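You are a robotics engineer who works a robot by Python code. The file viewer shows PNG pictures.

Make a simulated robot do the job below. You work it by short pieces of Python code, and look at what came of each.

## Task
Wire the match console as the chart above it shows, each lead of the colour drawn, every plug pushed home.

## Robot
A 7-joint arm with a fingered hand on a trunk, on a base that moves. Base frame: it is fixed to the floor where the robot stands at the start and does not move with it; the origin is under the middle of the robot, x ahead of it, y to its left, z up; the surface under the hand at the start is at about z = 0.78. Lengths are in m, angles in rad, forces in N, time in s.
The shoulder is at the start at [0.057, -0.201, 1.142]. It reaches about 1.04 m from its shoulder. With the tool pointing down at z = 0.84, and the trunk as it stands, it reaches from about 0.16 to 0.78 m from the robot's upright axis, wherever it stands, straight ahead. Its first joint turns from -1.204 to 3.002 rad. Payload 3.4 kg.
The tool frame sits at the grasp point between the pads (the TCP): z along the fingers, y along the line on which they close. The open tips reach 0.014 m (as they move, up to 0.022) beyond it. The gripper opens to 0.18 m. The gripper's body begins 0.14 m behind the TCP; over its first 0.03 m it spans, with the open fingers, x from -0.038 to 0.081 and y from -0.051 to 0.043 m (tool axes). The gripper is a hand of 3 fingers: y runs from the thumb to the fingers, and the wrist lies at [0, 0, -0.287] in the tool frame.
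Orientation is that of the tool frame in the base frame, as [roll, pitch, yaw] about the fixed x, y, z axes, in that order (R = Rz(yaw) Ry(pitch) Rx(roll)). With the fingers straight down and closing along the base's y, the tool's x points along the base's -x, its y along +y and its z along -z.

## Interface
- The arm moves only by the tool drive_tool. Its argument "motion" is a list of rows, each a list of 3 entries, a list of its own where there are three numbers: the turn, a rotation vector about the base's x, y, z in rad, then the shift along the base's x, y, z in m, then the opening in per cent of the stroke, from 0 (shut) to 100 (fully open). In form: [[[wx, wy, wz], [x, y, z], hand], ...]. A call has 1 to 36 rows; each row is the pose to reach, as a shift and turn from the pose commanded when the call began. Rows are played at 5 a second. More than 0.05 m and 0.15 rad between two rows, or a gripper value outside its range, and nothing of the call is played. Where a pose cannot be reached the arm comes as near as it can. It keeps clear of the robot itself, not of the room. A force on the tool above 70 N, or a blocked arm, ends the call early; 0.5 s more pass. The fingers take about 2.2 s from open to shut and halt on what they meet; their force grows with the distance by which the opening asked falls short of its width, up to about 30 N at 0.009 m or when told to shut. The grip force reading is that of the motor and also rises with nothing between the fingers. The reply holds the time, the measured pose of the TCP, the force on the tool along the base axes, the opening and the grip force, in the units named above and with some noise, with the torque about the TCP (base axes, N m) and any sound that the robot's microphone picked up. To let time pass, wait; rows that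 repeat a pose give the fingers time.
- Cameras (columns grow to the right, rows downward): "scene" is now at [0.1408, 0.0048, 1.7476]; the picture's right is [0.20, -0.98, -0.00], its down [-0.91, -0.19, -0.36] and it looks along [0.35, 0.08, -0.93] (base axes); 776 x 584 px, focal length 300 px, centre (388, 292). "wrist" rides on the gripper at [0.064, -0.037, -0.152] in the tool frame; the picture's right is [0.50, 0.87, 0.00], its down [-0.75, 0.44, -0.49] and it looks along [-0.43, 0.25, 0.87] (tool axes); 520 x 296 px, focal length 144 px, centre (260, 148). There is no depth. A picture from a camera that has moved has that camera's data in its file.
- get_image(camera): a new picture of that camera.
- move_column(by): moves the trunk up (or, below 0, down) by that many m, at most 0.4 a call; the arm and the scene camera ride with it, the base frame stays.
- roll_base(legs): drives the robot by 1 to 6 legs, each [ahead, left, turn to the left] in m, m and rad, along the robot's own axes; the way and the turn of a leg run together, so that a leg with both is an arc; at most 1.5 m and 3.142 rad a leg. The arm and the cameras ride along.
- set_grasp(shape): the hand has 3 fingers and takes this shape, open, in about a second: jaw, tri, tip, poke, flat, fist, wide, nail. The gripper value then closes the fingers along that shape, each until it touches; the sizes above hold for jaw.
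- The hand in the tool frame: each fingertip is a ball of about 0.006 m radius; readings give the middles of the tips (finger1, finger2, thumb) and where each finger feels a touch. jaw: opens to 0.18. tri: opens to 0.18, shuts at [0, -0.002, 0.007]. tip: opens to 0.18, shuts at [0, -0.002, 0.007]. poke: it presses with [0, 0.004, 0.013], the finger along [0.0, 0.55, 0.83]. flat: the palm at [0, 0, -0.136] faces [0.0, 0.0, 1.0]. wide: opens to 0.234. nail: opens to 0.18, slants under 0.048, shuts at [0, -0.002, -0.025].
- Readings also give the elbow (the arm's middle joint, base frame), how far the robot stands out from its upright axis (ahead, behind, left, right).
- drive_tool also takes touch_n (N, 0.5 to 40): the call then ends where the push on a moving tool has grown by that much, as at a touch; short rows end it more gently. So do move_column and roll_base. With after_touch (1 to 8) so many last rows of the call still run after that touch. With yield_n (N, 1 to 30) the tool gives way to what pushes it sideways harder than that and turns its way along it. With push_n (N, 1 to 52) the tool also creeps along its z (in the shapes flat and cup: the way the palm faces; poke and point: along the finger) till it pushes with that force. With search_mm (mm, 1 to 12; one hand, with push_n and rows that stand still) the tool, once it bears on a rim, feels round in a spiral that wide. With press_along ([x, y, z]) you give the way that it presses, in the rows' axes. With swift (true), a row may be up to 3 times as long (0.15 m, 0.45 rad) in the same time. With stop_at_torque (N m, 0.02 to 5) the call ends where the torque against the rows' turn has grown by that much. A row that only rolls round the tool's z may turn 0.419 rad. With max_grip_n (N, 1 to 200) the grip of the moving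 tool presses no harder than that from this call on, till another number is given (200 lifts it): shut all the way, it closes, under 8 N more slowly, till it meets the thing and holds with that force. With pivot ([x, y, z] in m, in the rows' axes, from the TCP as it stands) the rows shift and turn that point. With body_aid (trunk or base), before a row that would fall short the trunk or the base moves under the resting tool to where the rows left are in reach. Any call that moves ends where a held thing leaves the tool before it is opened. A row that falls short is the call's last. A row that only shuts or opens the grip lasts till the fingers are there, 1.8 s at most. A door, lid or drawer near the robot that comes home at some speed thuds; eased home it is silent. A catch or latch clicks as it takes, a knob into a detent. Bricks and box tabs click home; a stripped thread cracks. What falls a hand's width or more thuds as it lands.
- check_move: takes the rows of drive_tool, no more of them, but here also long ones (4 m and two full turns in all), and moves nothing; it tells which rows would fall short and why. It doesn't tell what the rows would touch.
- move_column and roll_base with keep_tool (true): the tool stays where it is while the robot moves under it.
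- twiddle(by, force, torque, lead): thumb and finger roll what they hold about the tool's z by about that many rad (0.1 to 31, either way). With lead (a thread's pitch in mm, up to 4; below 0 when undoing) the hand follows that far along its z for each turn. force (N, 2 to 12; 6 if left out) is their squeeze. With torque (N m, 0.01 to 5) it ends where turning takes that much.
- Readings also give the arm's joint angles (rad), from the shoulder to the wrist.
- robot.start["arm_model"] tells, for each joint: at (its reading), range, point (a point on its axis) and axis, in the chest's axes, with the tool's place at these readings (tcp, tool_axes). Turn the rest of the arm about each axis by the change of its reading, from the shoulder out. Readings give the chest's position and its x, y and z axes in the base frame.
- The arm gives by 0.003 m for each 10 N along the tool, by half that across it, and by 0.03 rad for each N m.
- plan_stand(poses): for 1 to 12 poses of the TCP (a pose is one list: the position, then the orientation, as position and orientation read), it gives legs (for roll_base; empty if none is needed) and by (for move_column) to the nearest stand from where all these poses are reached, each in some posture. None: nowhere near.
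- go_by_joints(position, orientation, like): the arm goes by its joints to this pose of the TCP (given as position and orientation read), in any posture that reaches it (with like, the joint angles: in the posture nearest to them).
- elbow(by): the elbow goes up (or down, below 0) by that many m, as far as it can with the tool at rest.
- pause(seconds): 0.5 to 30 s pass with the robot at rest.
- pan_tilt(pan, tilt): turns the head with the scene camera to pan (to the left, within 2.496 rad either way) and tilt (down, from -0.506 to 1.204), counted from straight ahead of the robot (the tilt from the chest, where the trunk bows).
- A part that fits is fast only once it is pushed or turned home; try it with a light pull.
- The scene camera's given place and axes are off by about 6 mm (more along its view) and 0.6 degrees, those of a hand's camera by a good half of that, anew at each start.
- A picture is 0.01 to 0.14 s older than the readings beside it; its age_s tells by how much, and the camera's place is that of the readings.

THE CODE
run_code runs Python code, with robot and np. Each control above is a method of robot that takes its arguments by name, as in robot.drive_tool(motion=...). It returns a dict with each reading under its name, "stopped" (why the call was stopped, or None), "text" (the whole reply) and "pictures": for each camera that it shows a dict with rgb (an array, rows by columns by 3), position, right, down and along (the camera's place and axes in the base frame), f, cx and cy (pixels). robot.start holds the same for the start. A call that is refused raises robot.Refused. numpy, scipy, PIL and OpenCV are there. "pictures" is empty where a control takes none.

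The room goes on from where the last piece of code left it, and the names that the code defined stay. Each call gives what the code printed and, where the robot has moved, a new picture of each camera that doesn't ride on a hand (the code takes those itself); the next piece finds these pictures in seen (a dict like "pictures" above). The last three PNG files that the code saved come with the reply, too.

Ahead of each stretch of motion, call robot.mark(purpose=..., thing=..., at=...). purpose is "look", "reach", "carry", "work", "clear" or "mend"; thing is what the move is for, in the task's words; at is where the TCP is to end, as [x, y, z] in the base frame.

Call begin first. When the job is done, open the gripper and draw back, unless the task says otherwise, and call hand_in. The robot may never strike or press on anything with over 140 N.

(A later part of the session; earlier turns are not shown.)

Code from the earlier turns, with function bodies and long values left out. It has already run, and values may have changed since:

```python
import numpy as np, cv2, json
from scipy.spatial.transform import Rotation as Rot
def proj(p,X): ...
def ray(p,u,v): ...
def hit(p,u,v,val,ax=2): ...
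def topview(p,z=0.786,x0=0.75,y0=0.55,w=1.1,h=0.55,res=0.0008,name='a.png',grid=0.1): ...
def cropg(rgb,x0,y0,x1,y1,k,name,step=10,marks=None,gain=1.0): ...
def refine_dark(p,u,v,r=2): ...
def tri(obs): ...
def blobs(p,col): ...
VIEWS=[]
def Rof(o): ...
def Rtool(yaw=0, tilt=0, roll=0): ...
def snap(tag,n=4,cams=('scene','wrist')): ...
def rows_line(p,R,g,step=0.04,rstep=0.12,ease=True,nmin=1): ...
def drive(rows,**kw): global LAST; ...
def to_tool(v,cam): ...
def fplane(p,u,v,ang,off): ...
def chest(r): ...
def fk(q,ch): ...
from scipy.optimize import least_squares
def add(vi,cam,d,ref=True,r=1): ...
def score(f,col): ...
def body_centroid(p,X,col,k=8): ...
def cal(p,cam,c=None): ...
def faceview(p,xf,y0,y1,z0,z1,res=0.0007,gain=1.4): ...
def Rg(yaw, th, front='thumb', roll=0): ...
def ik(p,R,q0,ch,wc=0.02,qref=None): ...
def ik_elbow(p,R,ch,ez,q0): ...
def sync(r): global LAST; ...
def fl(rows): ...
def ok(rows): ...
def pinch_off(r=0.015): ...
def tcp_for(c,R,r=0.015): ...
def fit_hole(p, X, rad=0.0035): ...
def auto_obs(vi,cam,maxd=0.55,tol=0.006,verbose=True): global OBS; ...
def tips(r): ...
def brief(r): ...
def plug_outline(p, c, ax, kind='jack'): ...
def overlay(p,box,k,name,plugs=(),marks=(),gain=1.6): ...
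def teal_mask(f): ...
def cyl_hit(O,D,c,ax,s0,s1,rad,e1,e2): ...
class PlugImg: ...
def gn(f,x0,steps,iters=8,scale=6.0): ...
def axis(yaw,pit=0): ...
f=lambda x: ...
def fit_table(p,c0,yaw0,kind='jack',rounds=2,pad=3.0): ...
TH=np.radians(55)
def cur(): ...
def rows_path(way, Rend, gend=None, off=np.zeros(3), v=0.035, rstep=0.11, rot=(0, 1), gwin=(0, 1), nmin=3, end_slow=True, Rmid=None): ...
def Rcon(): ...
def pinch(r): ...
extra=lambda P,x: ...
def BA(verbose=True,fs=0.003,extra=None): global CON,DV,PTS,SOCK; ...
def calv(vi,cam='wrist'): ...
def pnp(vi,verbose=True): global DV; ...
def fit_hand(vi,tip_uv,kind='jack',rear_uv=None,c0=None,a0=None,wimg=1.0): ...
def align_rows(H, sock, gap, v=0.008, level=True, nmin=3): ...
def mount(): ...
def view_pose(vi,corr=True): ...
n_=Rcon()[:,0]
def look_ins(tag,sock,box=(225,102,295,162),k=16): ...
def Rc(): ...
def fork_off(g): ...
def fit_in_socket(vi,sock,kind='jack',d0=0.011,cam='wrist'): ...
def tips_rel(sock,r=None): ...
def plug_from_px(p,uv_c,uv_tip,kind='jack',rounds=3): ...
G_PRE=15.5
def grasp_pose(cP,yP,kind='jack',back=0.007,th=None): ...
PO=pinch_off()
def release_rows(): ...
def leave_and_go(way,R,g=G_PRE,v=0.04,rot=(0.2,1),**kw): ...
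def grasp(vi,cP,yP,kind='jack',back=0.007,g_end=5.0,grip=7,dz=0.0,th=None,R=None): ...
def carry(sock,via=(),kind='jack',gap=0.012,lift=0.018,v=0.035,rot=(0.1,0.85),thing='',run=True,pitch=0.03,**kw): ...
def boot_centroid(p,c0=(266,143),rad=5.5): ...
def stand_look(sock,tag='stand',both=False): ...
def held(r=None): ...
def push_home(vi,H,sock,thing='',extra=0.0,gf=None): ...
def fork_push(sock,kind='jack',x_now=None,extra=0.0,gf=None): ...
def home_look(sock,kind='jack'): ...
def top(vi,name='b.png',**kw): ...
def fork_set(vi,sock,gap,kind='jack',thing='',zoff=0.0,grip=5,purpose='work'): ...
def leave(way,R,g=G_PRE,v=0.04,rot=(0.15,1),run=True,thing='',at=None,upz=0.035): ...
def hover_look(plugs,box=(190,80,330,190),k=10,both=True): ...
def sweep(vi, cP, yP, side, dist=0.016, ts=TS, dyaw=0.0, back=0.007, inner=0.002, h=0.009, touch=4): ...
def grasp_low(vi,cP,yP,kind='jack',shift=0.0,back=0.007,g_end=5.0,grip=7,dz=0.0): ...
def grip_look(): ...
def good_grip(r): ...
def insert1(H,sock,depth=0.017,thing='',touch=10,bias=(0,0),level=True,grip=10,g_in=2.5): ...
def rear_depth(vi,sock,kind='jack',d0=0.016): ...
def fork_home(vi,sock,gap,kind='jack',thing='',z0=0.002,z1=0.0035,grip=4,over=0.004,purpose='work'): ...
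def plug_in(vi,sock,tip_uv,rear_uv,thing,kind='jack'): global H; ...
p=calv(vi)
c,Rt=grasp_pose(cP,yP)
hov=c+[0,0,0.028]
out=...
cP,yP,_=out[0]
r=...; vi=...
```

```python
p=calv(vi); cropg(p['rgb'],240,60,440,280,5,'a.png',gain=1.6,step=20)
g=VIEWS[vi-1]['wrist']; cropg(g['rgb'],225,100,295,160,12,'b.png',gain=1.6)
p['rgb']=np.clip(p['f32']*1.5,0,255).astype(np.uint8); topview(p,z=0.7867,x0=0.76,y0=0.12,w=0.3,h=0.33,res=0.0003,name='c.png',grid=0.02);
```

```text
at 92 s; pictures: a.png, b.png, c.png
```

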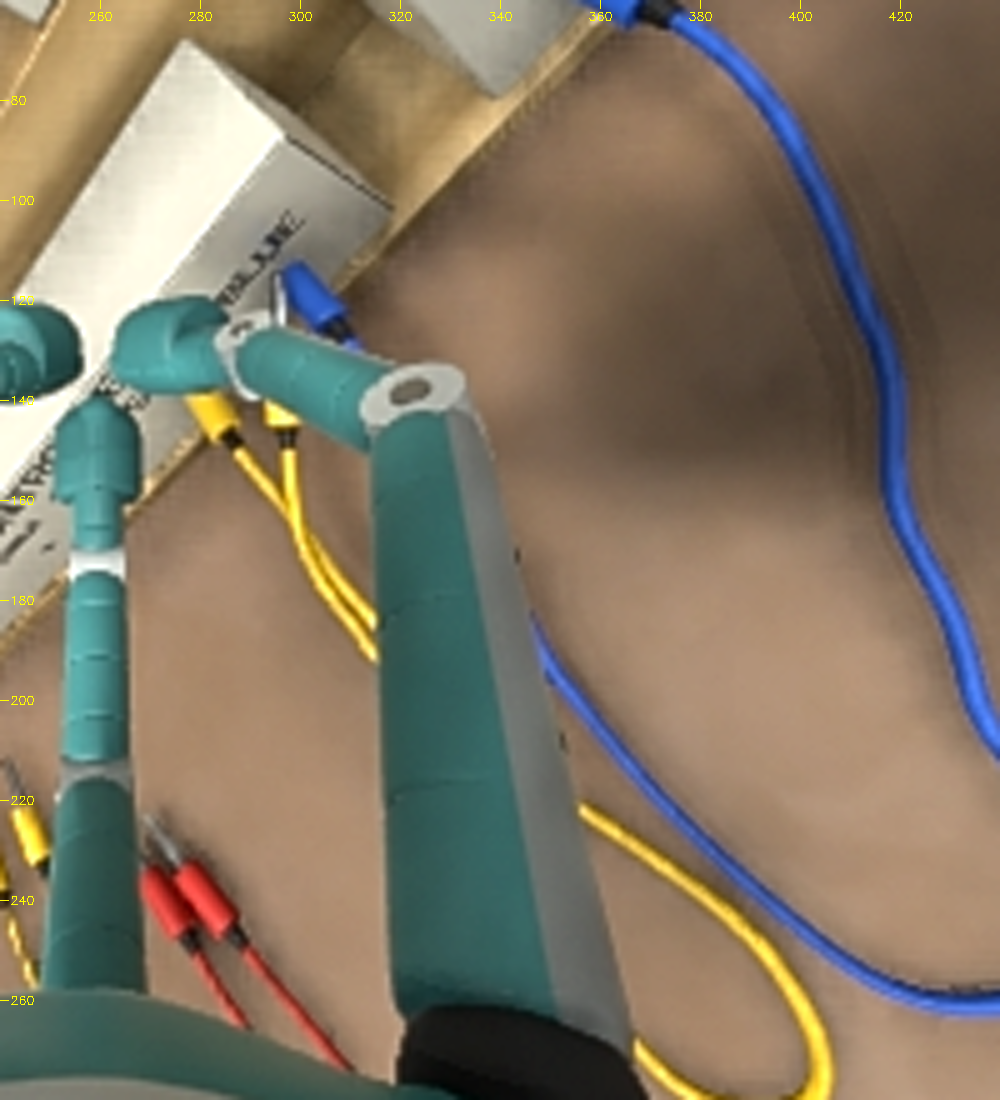

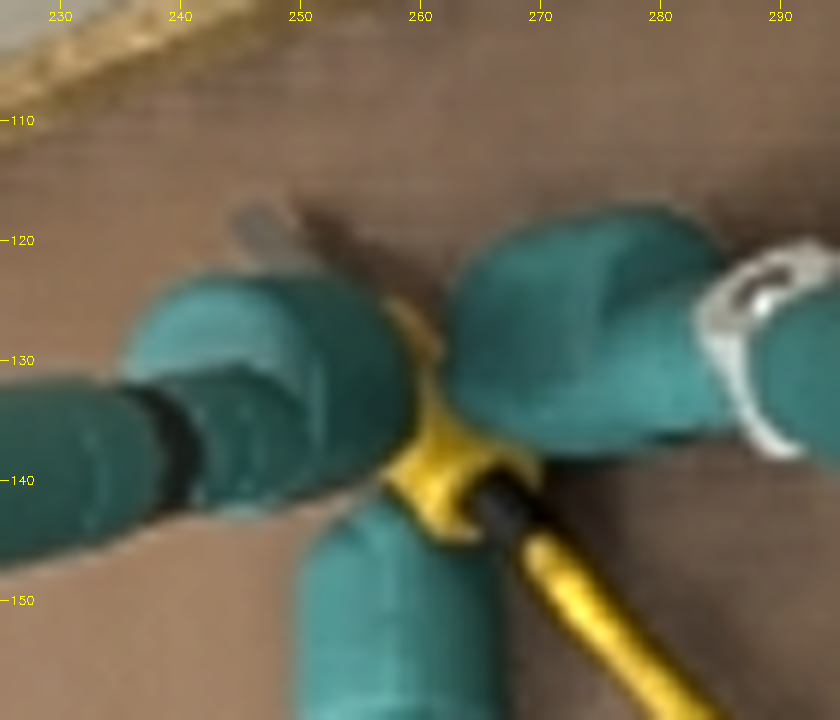

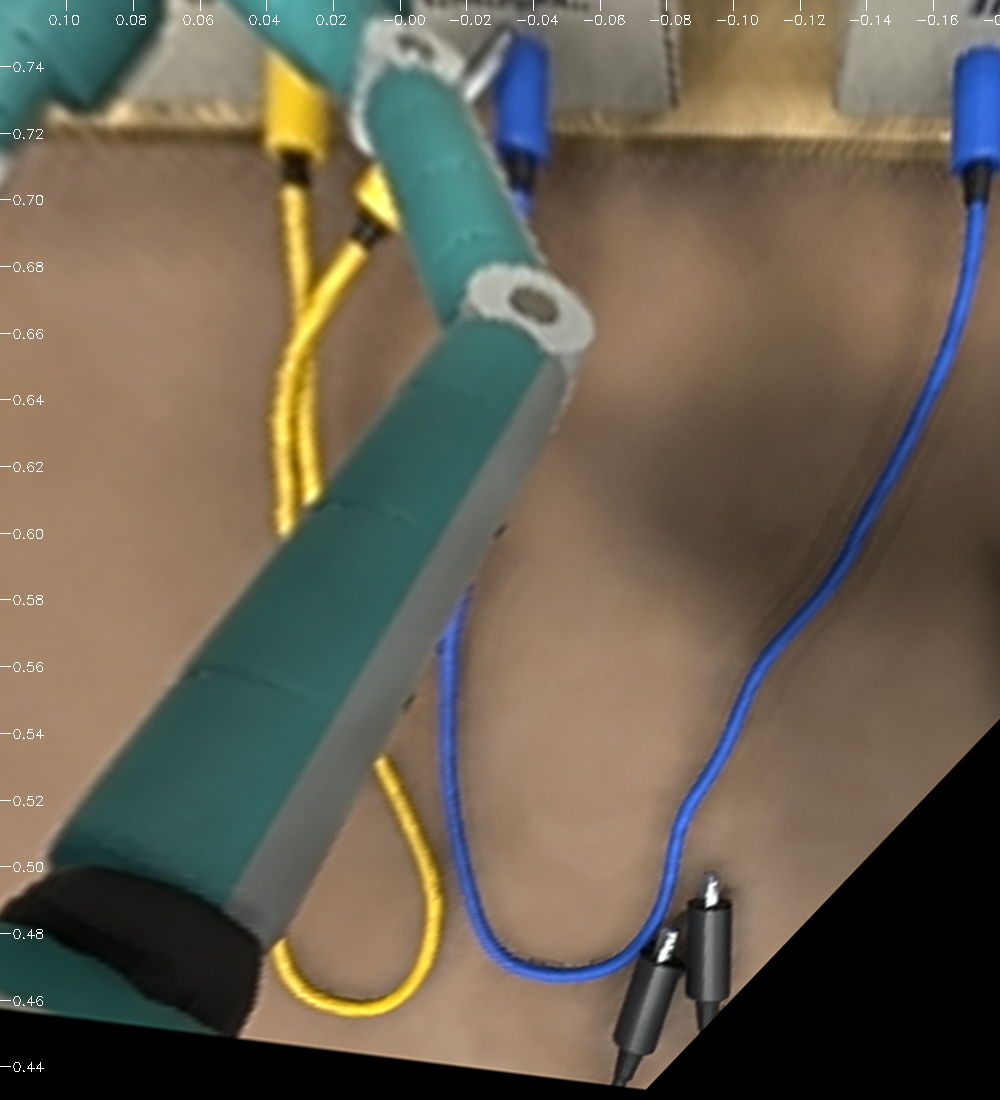

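```python
v=snap('fallen',6); vi=len(VIEWS)-1; pnp(vi); p=calv(vi)
cropg(p['rgb'],265,100,335,185,12,'a.png',gain=1.6,step=5)
cropg(v['scene']['rgb'],400,220,450,275,18,'b.png',gain=1.4,step=5)
print(np.abs(VIEWS[-1]['wrist']['f32']-VIEWS[-2]['wrist']['f32']).max())
```

```text
37 wrist {'RB_IN': [2.8, -1.0], 'C_RED': [2.3, -0.5], 'C_PWR': [2.1, -0.6], 'CLK_IN': [2.0, -0.5], 'ST_IN': [2.1, -0.3]}
pnp [ 0.6915 -0.8331 -1.2611  1.4049  0.2668  1.0054]
5.8333282
at 92 s; pictures: a.png, b.png
```

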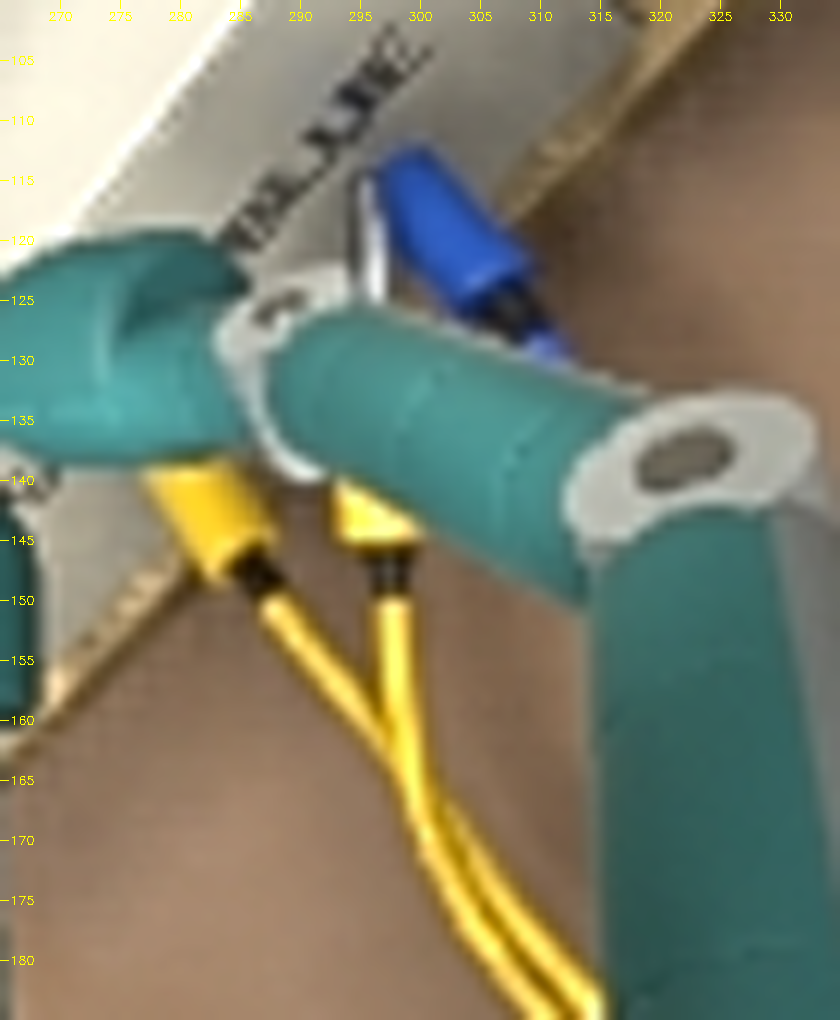

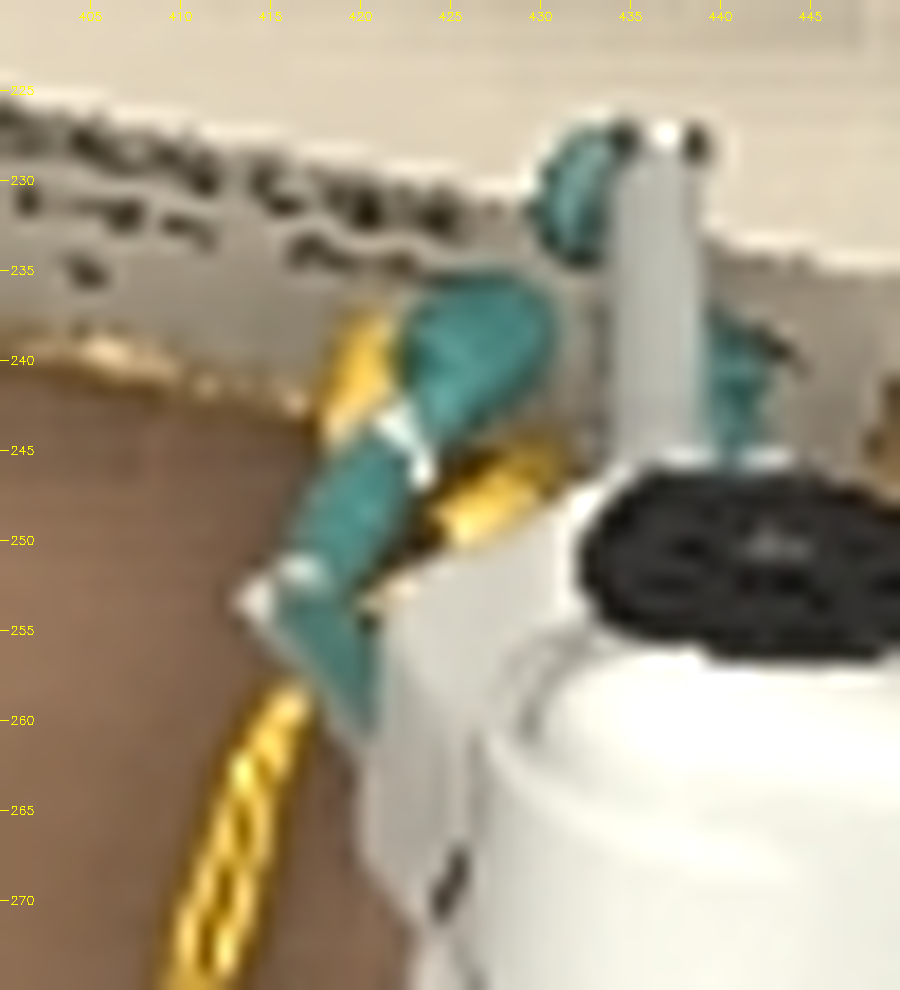

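```python
ps=calv(vi,'scene')
for a,b in(((297.3,145.2),(425.1,249.3)),((297.6,150),(423,251)),((283.5+2,146.5),(419.3,245))): print(tri([(p,a),(ps,b)]))
for z in(0.80,0.81,0.82,0.83): print(z,hit(p,297.3,145.2,z),hit(p,295.2,114.5,z))
Rt=Rg(np.radians(-25),np.radians(42)); goal=np.array([0.672,0.003,0.868])
rows=rows_path([goal],Rt,G_PRE,off=PO,v=0.025,gwin=(0,0.5))
if ok(rows):
    robot.mark(purpose='mend',thing='yellow lead, second plug',at=list(map(float,goal-Rt@PO)))
    r=drive(rows); brief(r)
    v=snap('fallen2',6); vi2=len(VIEWS)-1; pnp(vi2); p2=calv(vi2)
    cropg(p2['rgb'],220,70,360,220,7,'a.png',gain=1.6)
    cropg(v['scene']['rgb'],395,220,455,320,11,'b.png',gain=1.4,step=5)
```

```text
(array([ 0.6807, -0.0054,  0.8189]), [array([-0.84, -0.57]), array([-0.03,  0.54])])
(array([0.6737, 0.0006, 0.8172]), [array([-0.75, -0.47]), array([-0.01,  0.47])])
(array([0.6981, 0.0179, 0.8141]), [array([-0.04, -0.04]), array([-0.01,  0.03])])
0.8 [0.6882 0.0014 0.8   ] [ 0.742  -0.0362  0.8   ]
0.81 [ 0.6831 -0.0025  0.81  ] [ 0.7348 -0.0386  0.81  ]
0.82 [ 0.678  -0.0065  0.82  ] [ 0.7277 -0.0411  0.82  ]
0.83 [ 0.6729 -0.0104  0.83  ] [ 0.7205 -0.0435  0.83  ]
t 94.1 pos [0.6734, 0.0021, 0.8783] F [0.4, -0.7, -0.6] T [-0.02, 0.02, 0.01] w 0.0279 ff 0.0
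  tips(tool) [[0.0187, 0.0094, 0.0073], [-0.0169, 0.0105, 0.0062], [-0.0005, -0.0199, 0.0068]] q [1.794, 0.234, -1.709, 1.599, -2.192, 1.625, 1.806]
38 wrist {'C_RED': [-0.1, 1.7], 'C_PWR': [0.4, 1.6], 'CLK_IN': [0.5, 1.1], 'ST_IN': [0.6, 0.9]}
pnp [ 0.4725 -0.5609  0.3485  0.4143  1.7789 -0.6446]
at 94 s; pictures: scene, a.png, b.png
```

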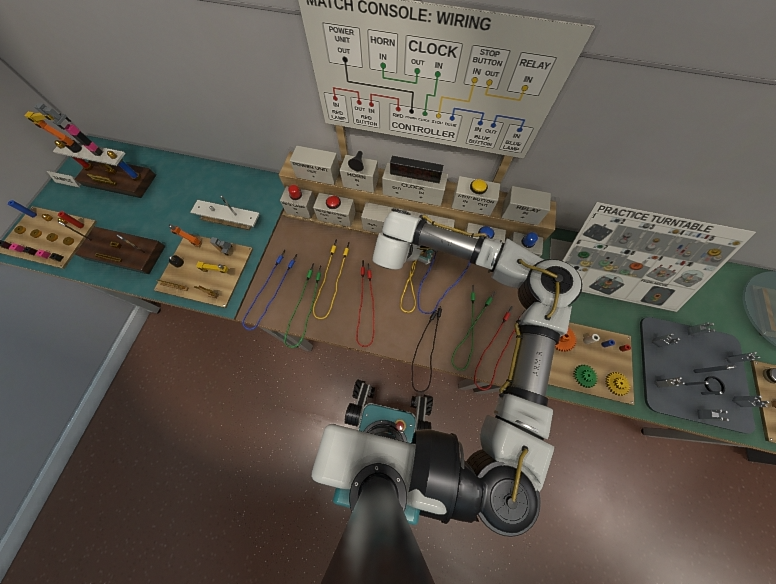

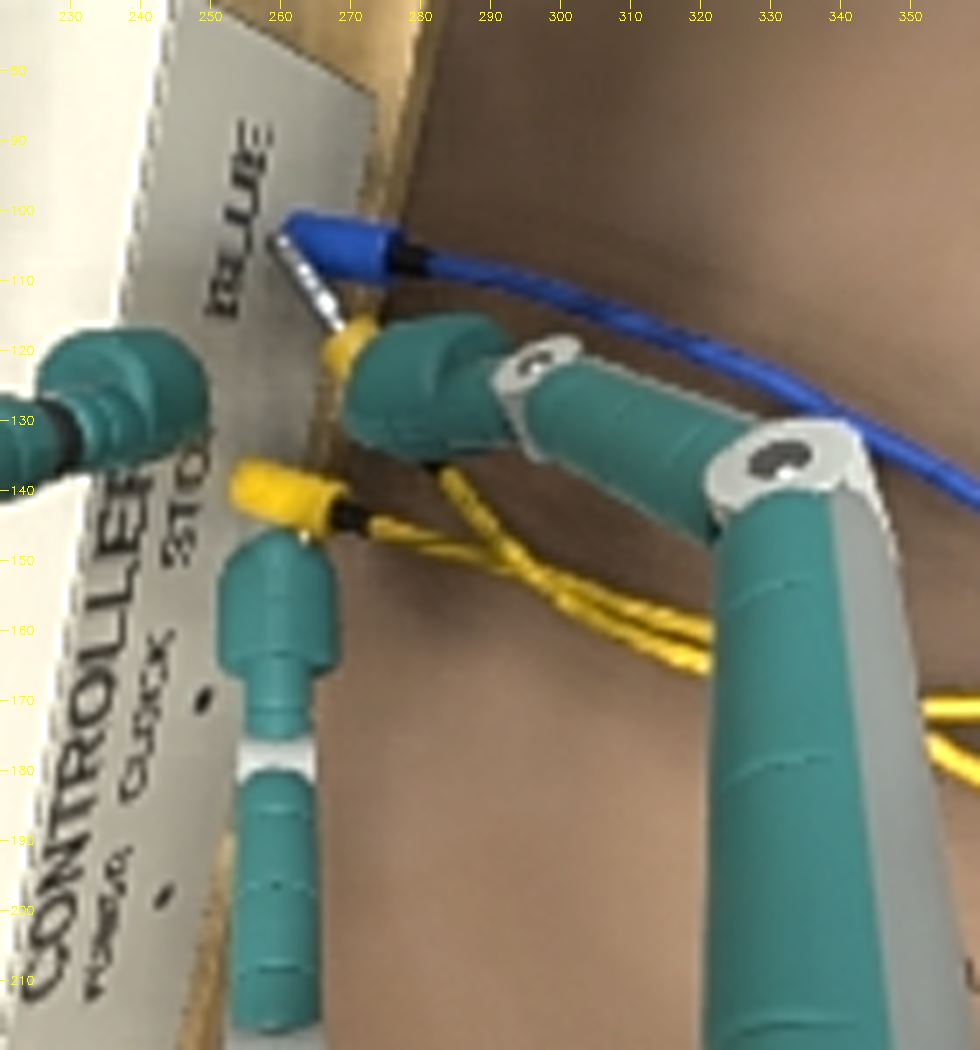

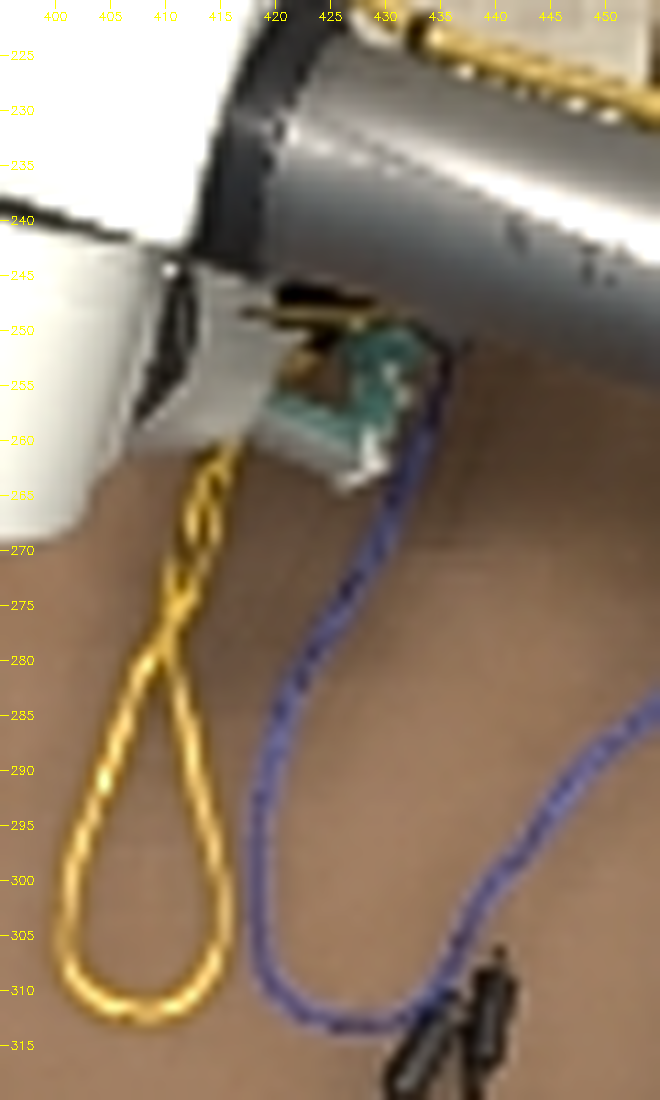

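```python
T1=tri([(p,(295.3,115.3)),(p2,(259.8,104.6))]); T2=tri([(p,(297.6,150)),(p2,(282.6,136.5)),(ps,(423,251))]); print(T1,T2,np.linalg.norm(T1[0]-T2[0]))
def f(x):
    c=x[:3]; a=axis(x[3],x[4])
    return np.r_[proj(p,c+a*0.042)-(295.3,115.3),proj(p2,c+a*0.042)-(259.8,104.6),proj(p,c-a*0.023)-(297.6,150),proj(p2,c-a*0.023)-(282.6,136.5),proj(p,c-a*0.014)-(297.3,145.2),(proj(ps,c-a*0.014)-(425.1,249.3))*0.5,((c+a*0.044-SOCK['C_BLUE'])@n_+0.001)/0.002]
s=least_squares(f,[0.69,-0.015,0.82,-0.7,0.1],x_scale=[.001,.001,.001,.02,.02]); x=s.x; print(x[:3],np.degrees(x[3:]),np.round(s.fun,1))
cF,aF=x[:3],axis(x[3],x[4])
overlay(p2,(240,90,320,170),12,'a.png',[(cF,aF)])
def hand_caps(g):
    r=0.006+0.0009*g; out=[]
    for ang in(30,150,270):
        e=np.array([np.cos(np.radians(ang)),np.sin(np.radians(ang)),0]); z=np.array([0,0,1.])
        t=e*r+z*0.007; d=e*(r+0.0235)-z*0.0195; k=e*(0.053+0.33*r)-z*0.068; b=e*0.027-z*0.138
        out+=[(t,d,0.0063),(d,k,0.007),(k,b,0.009)]
    out+=[(np.array([0,0,-0.17]),np.array([0,0,-0.29]),0.048),(np.array([0.064,-0.037,-0.155]),np.array([0.03,-0.018,-0.19]),0.016)]
    return out
def seg_d(p1,q1,p2,q2):
    t=np.linspace(0,1,25)[:,None]; A=p1+(q1-p1)*t; d=q2-p2; s=np.clip((A-p2)@d/max(d@d,1e-12),0,1)[:,None]
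    return np.linalg.norm(A-(p2+d*s),axis=1).min()
def clear(tcp,R,g,obst):
    res={}
    for i,(a,b,r) in enumerate(hand_caps(g)):
        A,B=tcp+R@a,tcp+R@b
        for n,(c,d,rr) in obst.items(): res[n]=min(res.get(n,9),seg_d(A,B,c,d)-r-rr)
        P=A+(B-A)*np.linspace(0,1,10)[:,None]; X=(P-SOCK['C_BLUE'])@n_
        res['face']=min(res.get('face',9),(np.hypot(np.maximum(-X,0),np.maximum(P[:,2]-0.872,0))-r).min())
    return res
ob={}
for s_ in('C_STOP','C_BLUE'):
    ob[s_]=(SOCK[s_]-n_*0.007,SOCK[s_]-n_*0.023,0.0075); ob[s_+'boot']=(SOCK[s_]-n_*0.028,SOCK[s_]-n_*0.036,0.004)
for back in(0.005,0.0):
  for yw in(-40,-30,-20):
    for t_ in(63,55,45):
      for roll in(0,15):
        R=Rg(np.radians(yw),np.radians(t_),roll=np.radians(roll)); c=cF-aF*back
        res=clear(c-R@PO,R,14,ob); print(back,yw,t_,roll,{k:round(v*1000,1) for k,v in res.items()})
```

```text
(array([ 0.721 , -0.042 ,  0.8268]), [array([0.14, 0.1 ]), array([-0.2 , -0.02])]) (array([0.6733, 0.0001, 0.8177]), [array([-0.62, -0.5 ]), array([-0.22,  0.39]), array([0.12, 0.52])]) 0.06428298415411286
[ 0.6889 -0.0154  0.8222] [-39.985    6.6422] [ 0.2  0.  -0.2 -0.2 -0.3 -0.1  0.5  0.2 -0.2 -0.1  0.1  0.5  0.2]
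0.005 -40 63 0 {'C_STOP': np.float64(-3.0), 'C_STOPboot': np.float64(-6.4), 'C_BLUE': np.float64(18.3), 'C_BLUEboot': np.float64(12.5), 'face': np.float64(22.6)}
0.005 -40 63 15 {'C_STOP': np.float64(0.7), 'C_STOPboot': np.float64(0.2), 'C_BLUE': np.float64(18.1), 'C_BLUEboot': np.float64(12.6), 'face': np.float64(22.6)}
0.005 -40 55 0 {'C_STOP': np.float64(-2.3), 'C_STOPboot': np.float64(-4.5), 'C_BLUE': np.float64(18.5), 'C_BLUEboot': np.float64(12.7), 'face': np.float64(20.4)}
0.005 -40 55 15 {'C_STOP': np.float64(1.9), 'C_STOPboot': np.float64(1.9), 'C_BLUE': np.float64(17.4), 'C_BLUEboot': np.float64(12.8), 'face': np.float64(22.8)}
0.005 -40 45 0 {'C_STOP': np.float64(-1.4), 'C_STOPboot': np.float64(-2.2), 'C_BLUE': np.float64(16.1), 'C_BLUEboot': np.float64(13.0), 'face': np.float64(17.7)}
0.005 -40 45 15 {'C_STOP': np.float64(3.1), 'C_STOPboot': np.float64(3.8), 'C_BLUE': np.float64(13.7), 'C_BLUEboot': np.float64(13.0), 'face': np.float64(20.6)}
0.005 -30 63 0 {'C_STOP': np.float64(0.6), 'C_STOPboot': np.float64(-5.9), 'C_BLUE': np.float64(15.5), 'C_BLUEboot': np.float64(9.9), 'face': np.float64(21.6)}
0.005 -30 63 15 {'C_STOP': np.float64(3.1), 'C_STOPboot': np.float64(0.2), 'C_BLUE': np.float64(15.5), 'C_BLUEboot': np.float64(10.2), 'face': np.float64(24.5)}
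0.005 -30 55 0 {'C_STOP': np.float64(1.0), 'C_STOPboot': np.float64(-4.3), 'C_BLUE': np.float64(15.7), 'C_BLUEboot': np.float64(10.1), 'face': np.float64(18.9)}
0.005 -30 55 15 {'C_STOP': np.float64(3.8), 'C_STOPboot': np.float64(1.8), 'C_BLUE': np.float64(15.7), 'C_BLUEboot': np.float64(10.4), 'face': np.float64(21.6)}
0.005 -30 45 0 {'C_STOP': np.float64(1.4), 'C_STOPboot': np.float64(-2.3), 'C_BLUE': np.float64(16.0), 'C_BLUEboot': np.float64(10.4), 'face': np.float64(15.9)}
0.005 -30 45 15 {'C_STOP': np.float64(4.5), 'C_STOPboot': np.float64(3.5), 'C_BLUE': np.float64(14.7), 'C_BLUEboot': np.float64(10.5), 'face': np.float64(18.2)}
0.005 -20 63 0 {'C_STOP': np.float64(3.5), 'C_STOPboot': np.float64(-2.9), 'C_BLUE': np.float64(12.7), 'C_BLUEboot': np.float64(7.6), 'face': np.float64(20.8)}
0.005 -20 63 15 {'C_STOP': np.float64(5.1), 'C_STOPboot': np.float64(1.5), 'C_BLUE': np.float64(12.9), 'C_BLUEboot': np.float64(8.0), 'face': np.float64(22.7)}
0.005 -20 55 0 {'C_STOP': np.float64(3.7), 'C_STOPboot': np.float64(-2.1), 'C_BLUE': np.float64(13.0), 'C_BLUEboot': np.float64(7.8), 'face': np.float64(17.8)}
0.005 -20 55 15 {'C_STOP': np.float64(5.4), 'C_STOPboot': np.float64(2.6), 'C_BLUE': np.float64(13.1), 'C_BLUEboot': np.float64(8.2), 'face': np.float64(19.6)}
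0.005 -20 45 0 {'C_STOP': np.float64(3.9), 'C_STOPboot': np.float64(-1.0), 'C_BLUE': np.float64(13.2), 'C_BLUEboot': np.float64(8.0), 'face': np.float64(14.6)}
0.005 -20 45 15 {'C_STOP': np.float64(5.7), 'C_STOPboot': np.float64(3.8), 'C_BLUE': np.float64(13.3), 'C_BLUEboot': np.float64(8.3), 'face': np.float64(16.1)}
0.0 -40 63 0 {'C_STOP': np.float64(-5.2), 'C_STOPboot': np.float64(-5.7), 'C_BLUE': np.float64(13.4), 'C_BLUEboot': np.float64(8.0), 'face': np.float64(18.7)}
0.0 -40 63 15 {'C_STOP': np.float64(-0.1), 'C_STOPboot': np.float64(1.4), 'C_BLUE': np.float64(13.1), 'C_BLUEboot': np.float64(7.9), 'face': np.float64(18.8)}
0.0 -40 55 0 {'C_STOP': np.float64(-4.0), 'C_STOPboot': np.float64(-3.4), 'C_BLUE': np.float64(13.7), 'C_BLUEboot': np.float64(8.2), 'face': np.float64(16.5)}
0.0 -40 55 15 {'C_STOP': np.float64(1.6), 'C_STOPboot': np.float64(3.4), 'C_BLUE': np.float64(13.4), 'C_BLUEboot': np.float64(8.1), 'face': np.float64(19.0)}
0.0 -40 45 0 {'C_STOP': np.float64(-2.3), 'C_STOPboot': np.float64(-0.7), 'C_BLUE': np.float64(13.9), 'C_BLUEboot': np.float64(8.5), 'face': np.float64(13.8)}
0.0 -40 45 15 {'C_STOP': np.float64(3.4), 'C_STOPboot': np.float64(5.7), 'C_BLUE': np.float64(12.3), 'C_BLUEboot': np.float64(8.4), 'face': np.float64(16.8)}
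0.0 -30 63 0 {'C_STOP': np.float64(-1.2), 'C_STOPboot': np.float64(-5.7), 'C_BLUE': np.float64(10.6), 'C_BLUEboot': np.float64(5.5), 'face': np.float64(17.8)}
0.0 -30 63 15 {'C_STOP': np.float64(2.3), 'C_STOPboot': np.float64(1.3), 'C_BLUE': np.float64(10.5), 'C_BLUEboot': np.float64(5.6), 'face': np.float64(20.6)}
0.0 -30 55 0 {'C_STOP': np.float64(-0.5), 'C_STOPboot': np.float64(-3.4), 'C_BLUE': np.float64(10.9), 'C_BLUEboot': np.float64(5.7), 'face': np.float64(15.0)}
0.0 -30 55 15 {'C_STOP': np.float64(3.5), 'C_STOPboot': np.float64(3.3), 'C_BLUE': np.float64(10.7), 'C_BLUEboot': np.float64(5.8), 'face': np.float64(17.7)}
0.0 -30 45 0 {'C_STOP': np.float64(0.3), 'C_STOPboot': np.float64(-0.9), 'C_BLUE': np.float64(11.2), 'C_BLUEboot': np.float64(5.9), 'face': np.float64(12.0)}
0.0 -30 45 15 {'C_STOP': np.float64(4.7), 'C_STOPboot': np.float64(5.5), 'C_BLUE': np.float64(11.0), 'C_BLUEboot': np.float64(6.0), 'face': np.float64(14.3)}
0.0 -20 63 0 {'C_STOP': np.float64(2.4), 'C_STOPboot': np.float64(-3.5), 'C_BLUE': np.float64(7.9), 'C_BLUEboot': np.float64(3.4), 'face': np.float64(16.9)}
0.0 -20 63 15 {'C_STOP': np.float64(4.8), 'C_STOPboot': np.float64(2.1), 'C_BLUE': np.float64(7.9), 'C_BLUEboot': np.float64(3.7), 'face': np.float64(18.8)}
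0.0 -20 55 0 {'C_STOP': np.float64(2.7), 'C_STOPboot': np.float64(-2.1), 'C_BLUE': np.float64(8.1), 'C_BLUEboot': np.float64(3.6), 'face': np.float64(14.0)}
0.0 -20 55 15 {'C_STOP': np.float64(5.4), 'C_STOPboot': np.float64(3.8), 'C_BLUE': np.float64(8.1), 'C_BLUEboot': np.float64(3.8), 'face': np.float64(15.7)}
0.0 -20 45 0 {'C_STOP': np.float64(3.2), 'C_STOPboot': np.float64(-0.3), 'C_BLUE': np.float64(8.4), 'C_BLUEboot': np.float64(3.8), 'face': np.float64(10.7)}
0.0 -20 45 15 {'C_STOP': np.float64(6.1), 'C_STOPboot': np.float64(5.6), 'C_BLUE': np.float64(8.3), 'C_BLUEboot': np.float64(3.9), 'face': np.float64(12.2)}
at 94 s; pictures: a.png
```

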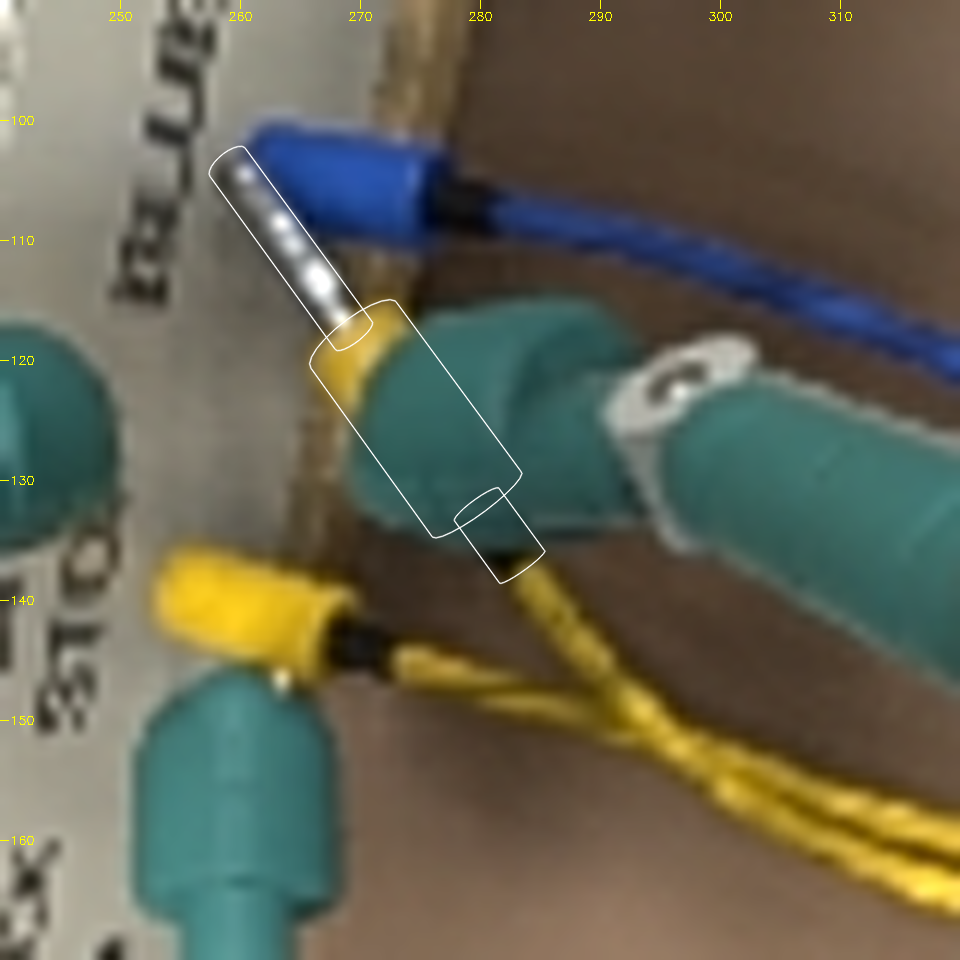

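```python
Rt=(Rot.from_euler('z',x[3]+np.radians(3))*Rot.from_euler('y',-x[4])*Rot.from_euler('x',np.radians(25))).as_matrix()@Rg(0,TH)
upl=Rt@np.array([0,-np.sin(TH),-np.cos(TH)])
c=cF-aF*0.0065-upl*0.001
print({k:round(v*1000,1) for k,v in clear(c-Rt@PO,Rt,14,ob).items()})
pt,Rv=view_pose(vi2); p0,R0=cur(); dlt=p0-pt
rows=rows_path([c+upl*0.022+dlt,c+dlt],Rt@Rv.T@R0,14.5,off=PO,v=0.012,rot=(0,0.6),rstep=0.1)
if ok(rows):
    robot.mark(purpose='mend',thing='yellow lead, second plug',at=list(map(float,c-Rt@PO)))
    r=drive(rows,touch_n=3); brief(r)
    v=snap('regrip',4,cams=('wrist',)); vi=len(VIEWS)-1; pnp(vi); pt,Rv=view_pose(vi); print('pinch - plan',Rt.T@(pt+Rv@PO-c)*1000)
    overlay(calv(vi),(225,95,305,170),13,'a.png',[(cF,aF)])
```

```text
{'C_STOP': np.float64(4.4), 'C_STOPboot': np.float64(2.9), 'C_BLUE': np.float64(18.2), 'C_BLUEboot': np.float64(13.5), 'face': np.float64(25.3)}
t 97.3 pos [0.6797, -0.0127, 0.8309] F [0.5, 0.4, -0.6] T [0.02, 0.03, 0.03] w 0.0257 ff 0.1
  tips(tool) [[0.0172, 0.0099, 0.0069], [-0.0169, 0.0105, 0.0062], [-0.0001, -0.0194, 0.0066]] q [1.738, 0.127, -1.974, 1.726, -2.604, 1.731, 2.587]
39 wrist {'ST_IN': [1.4, 0.8], 'ST_OUT': [1.3, 0.8]}
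pnp [ 0.3183 -0.8662  0.0529  1.3999  0.717   1.5182]
pinch - plan [-0.4384  0.3884 -0.6586]
at 97 s; pictures: scene, a.png
```

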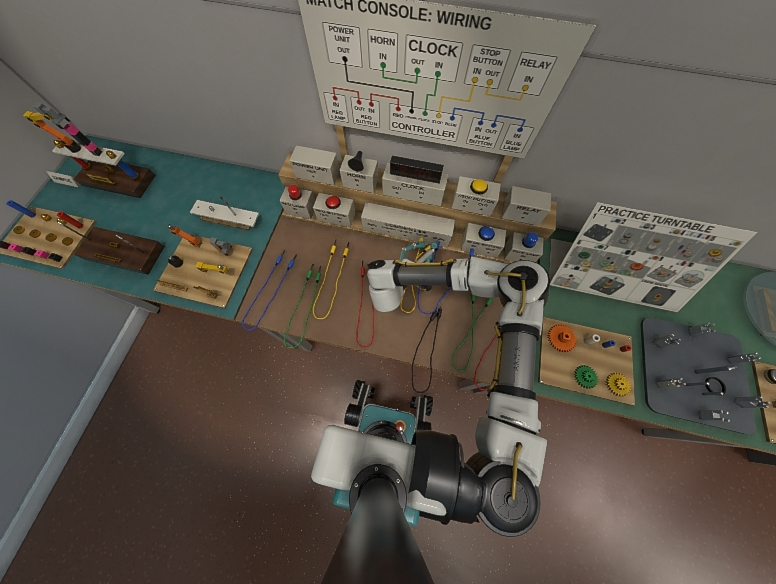

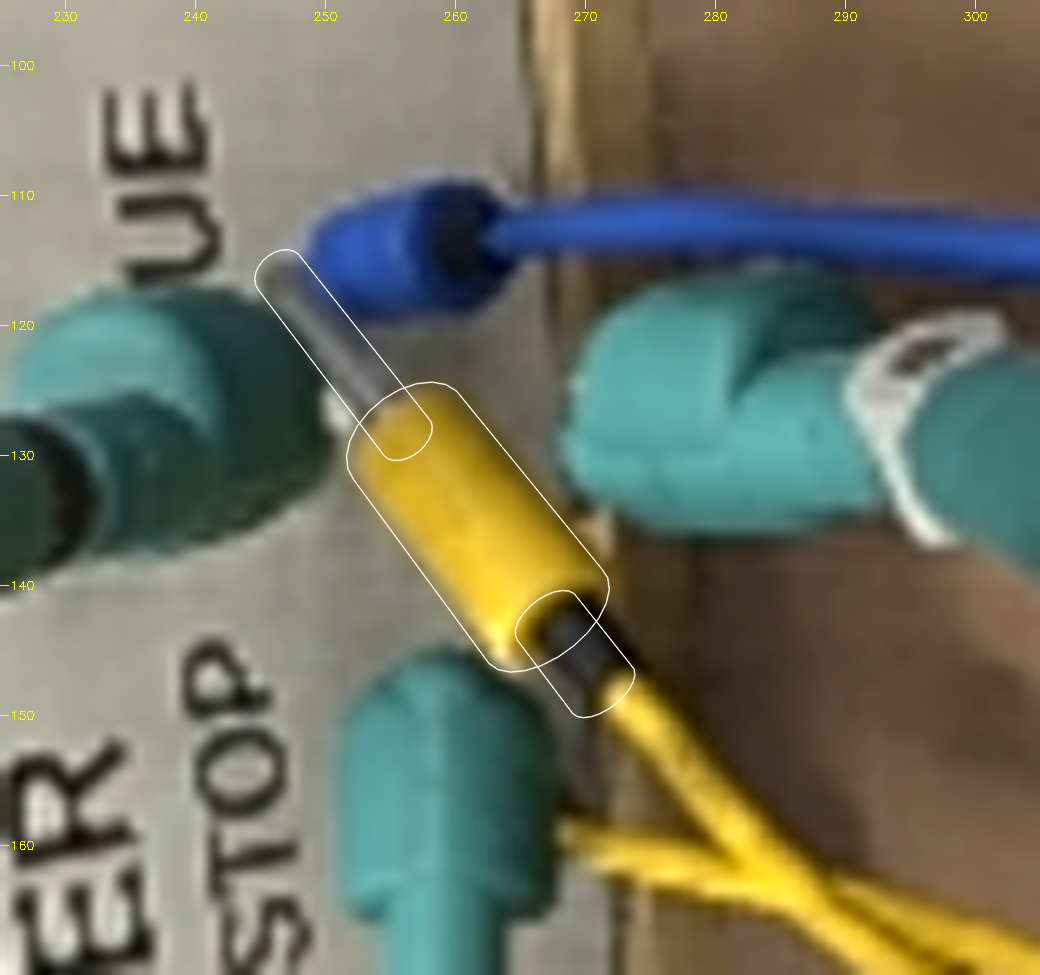

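```python
rows=[[[0,0,0],[0,0,0],11],[[0,0,0],-aF*0.001,6],[[0,0,0],-aF*0.002,0],[[0,0,0],-aF*0.002,0]]
r=drive(rows,max_grip_n=8); brief(r); grip_look(); print(good_grip(r))
if good_grip(r):
    off=pinch(r); p0,R0=cur(); c0=p0+R0@off
    Rt=Rg(np.radians(-25),TH+0.15); goal=np.array([0.648,-0.045,0.885])
    rows=rows_path([c0+[-0.012,0.003,0.02],goal],Rt,off=off,v=0.012,rot=(0.15,1))
    if ok(rows):
        robot.mark(purpose='carry',thing='yellow lead to STOP BUTTON IN',at=list(map(float,SOCK['ST_IN']-n_*0.063-Rg(CON[0],TH)@off)))
        r=drive(rows,touch_n=4); brief(r)
        v=snap('tw',4); vi=len(VIEWS)-1; pnp(vi,False)
        cropg(v['wrist']['rgb'],200,80,460,296,4.5,'a.png',gain=1.6,step=20)
        top(vi,name='c.png',x0=0.8,y0=0.2,w=0.45,h=0.42,res=0.0005,grid=0.05)
```

```text
t 99.8 pos [0.6774, -0.0104, 0.8294] F [-0.5, 0.4, -0.2] T [0.0, 0.05, -0.01] w 0.0048 ff 7.8
  tips(tool) [[0.009, 0.0041, 0.0055], [-0.0085, 0.0045, 0.006], [-0.0005, 0.0004, 0.0048]] q [1.735, 0.124, -1.972, 1.726, -2.604, 1.735, 2.588]
  > touch: [[0.0058, 0.006, 0.0111], [-0.0058, 0.0063, 0.0107], [-0.0003, 0.0034, 0.007]]
False
at 100 s; pictures: scene, b.png
```

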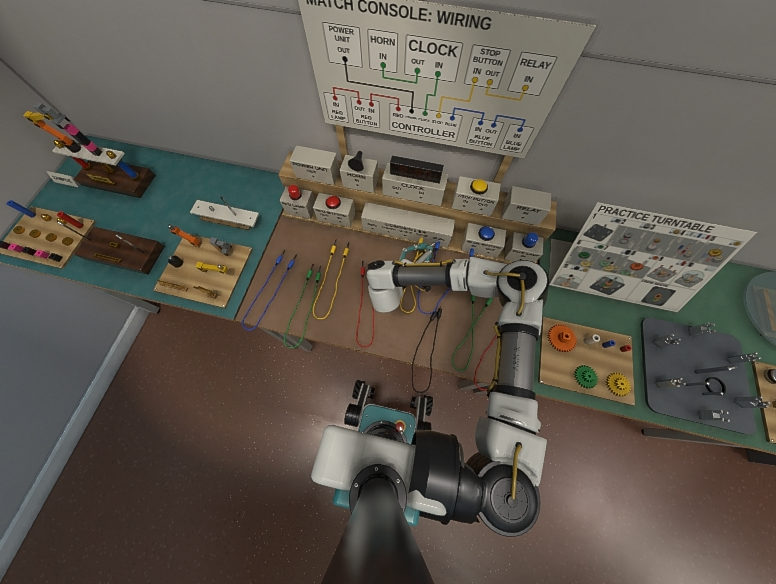

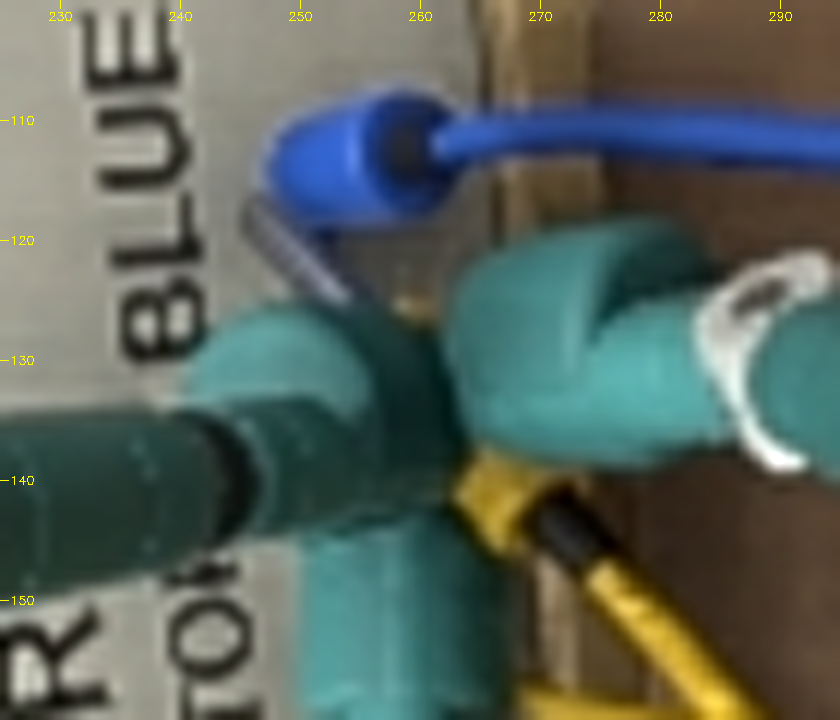

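```python
r=drive([[[0,0,0],[0,0,0],14.5]]); brief(r)
v=snap('regrip2',4); vi=len(VIEWS)-1; pnp(vi); pt,Rv=view_pose(vi); p3=calv(vi)
overlay(p3,(225,95,305,170),13,'a.png',[(cF,aF)])
cropg(v['scene']['rgb'],400,220,450,275,18,'b.png',gain=1.4,step=5,marks=[proj(calv(vi,'scene'),cF+aF*s) for s in(-0.014,0.014)])
```

```text
t 100.8 pos [0.6777, -0.0108, 0.8293] F [0.0, 1.3, 0.2] T [-0.01, 0.01, 0.03] w 0.0267 ff 0.1
  tips(tool) [[0.0163, 0.01, 0.007], [-0.0167, 0.0095, 0.0067], [-0.0001, -0.0185, 0.0074]] q [1.735, 0.124, -1.972, 1.724, -2.604, 1.735, 2.588]
  > mean force: [-0.39, 0.25, 0.09]
41 wrist {'ST_IN': [-0.0, 1.9], 'ST_OUT': [0.1, 1.8]}
pnp [ 1.0826 -0.096   0.2606  0.3812  2.4265  0.8867]
at 101 s; pictures: scene, a.png, b.png
```

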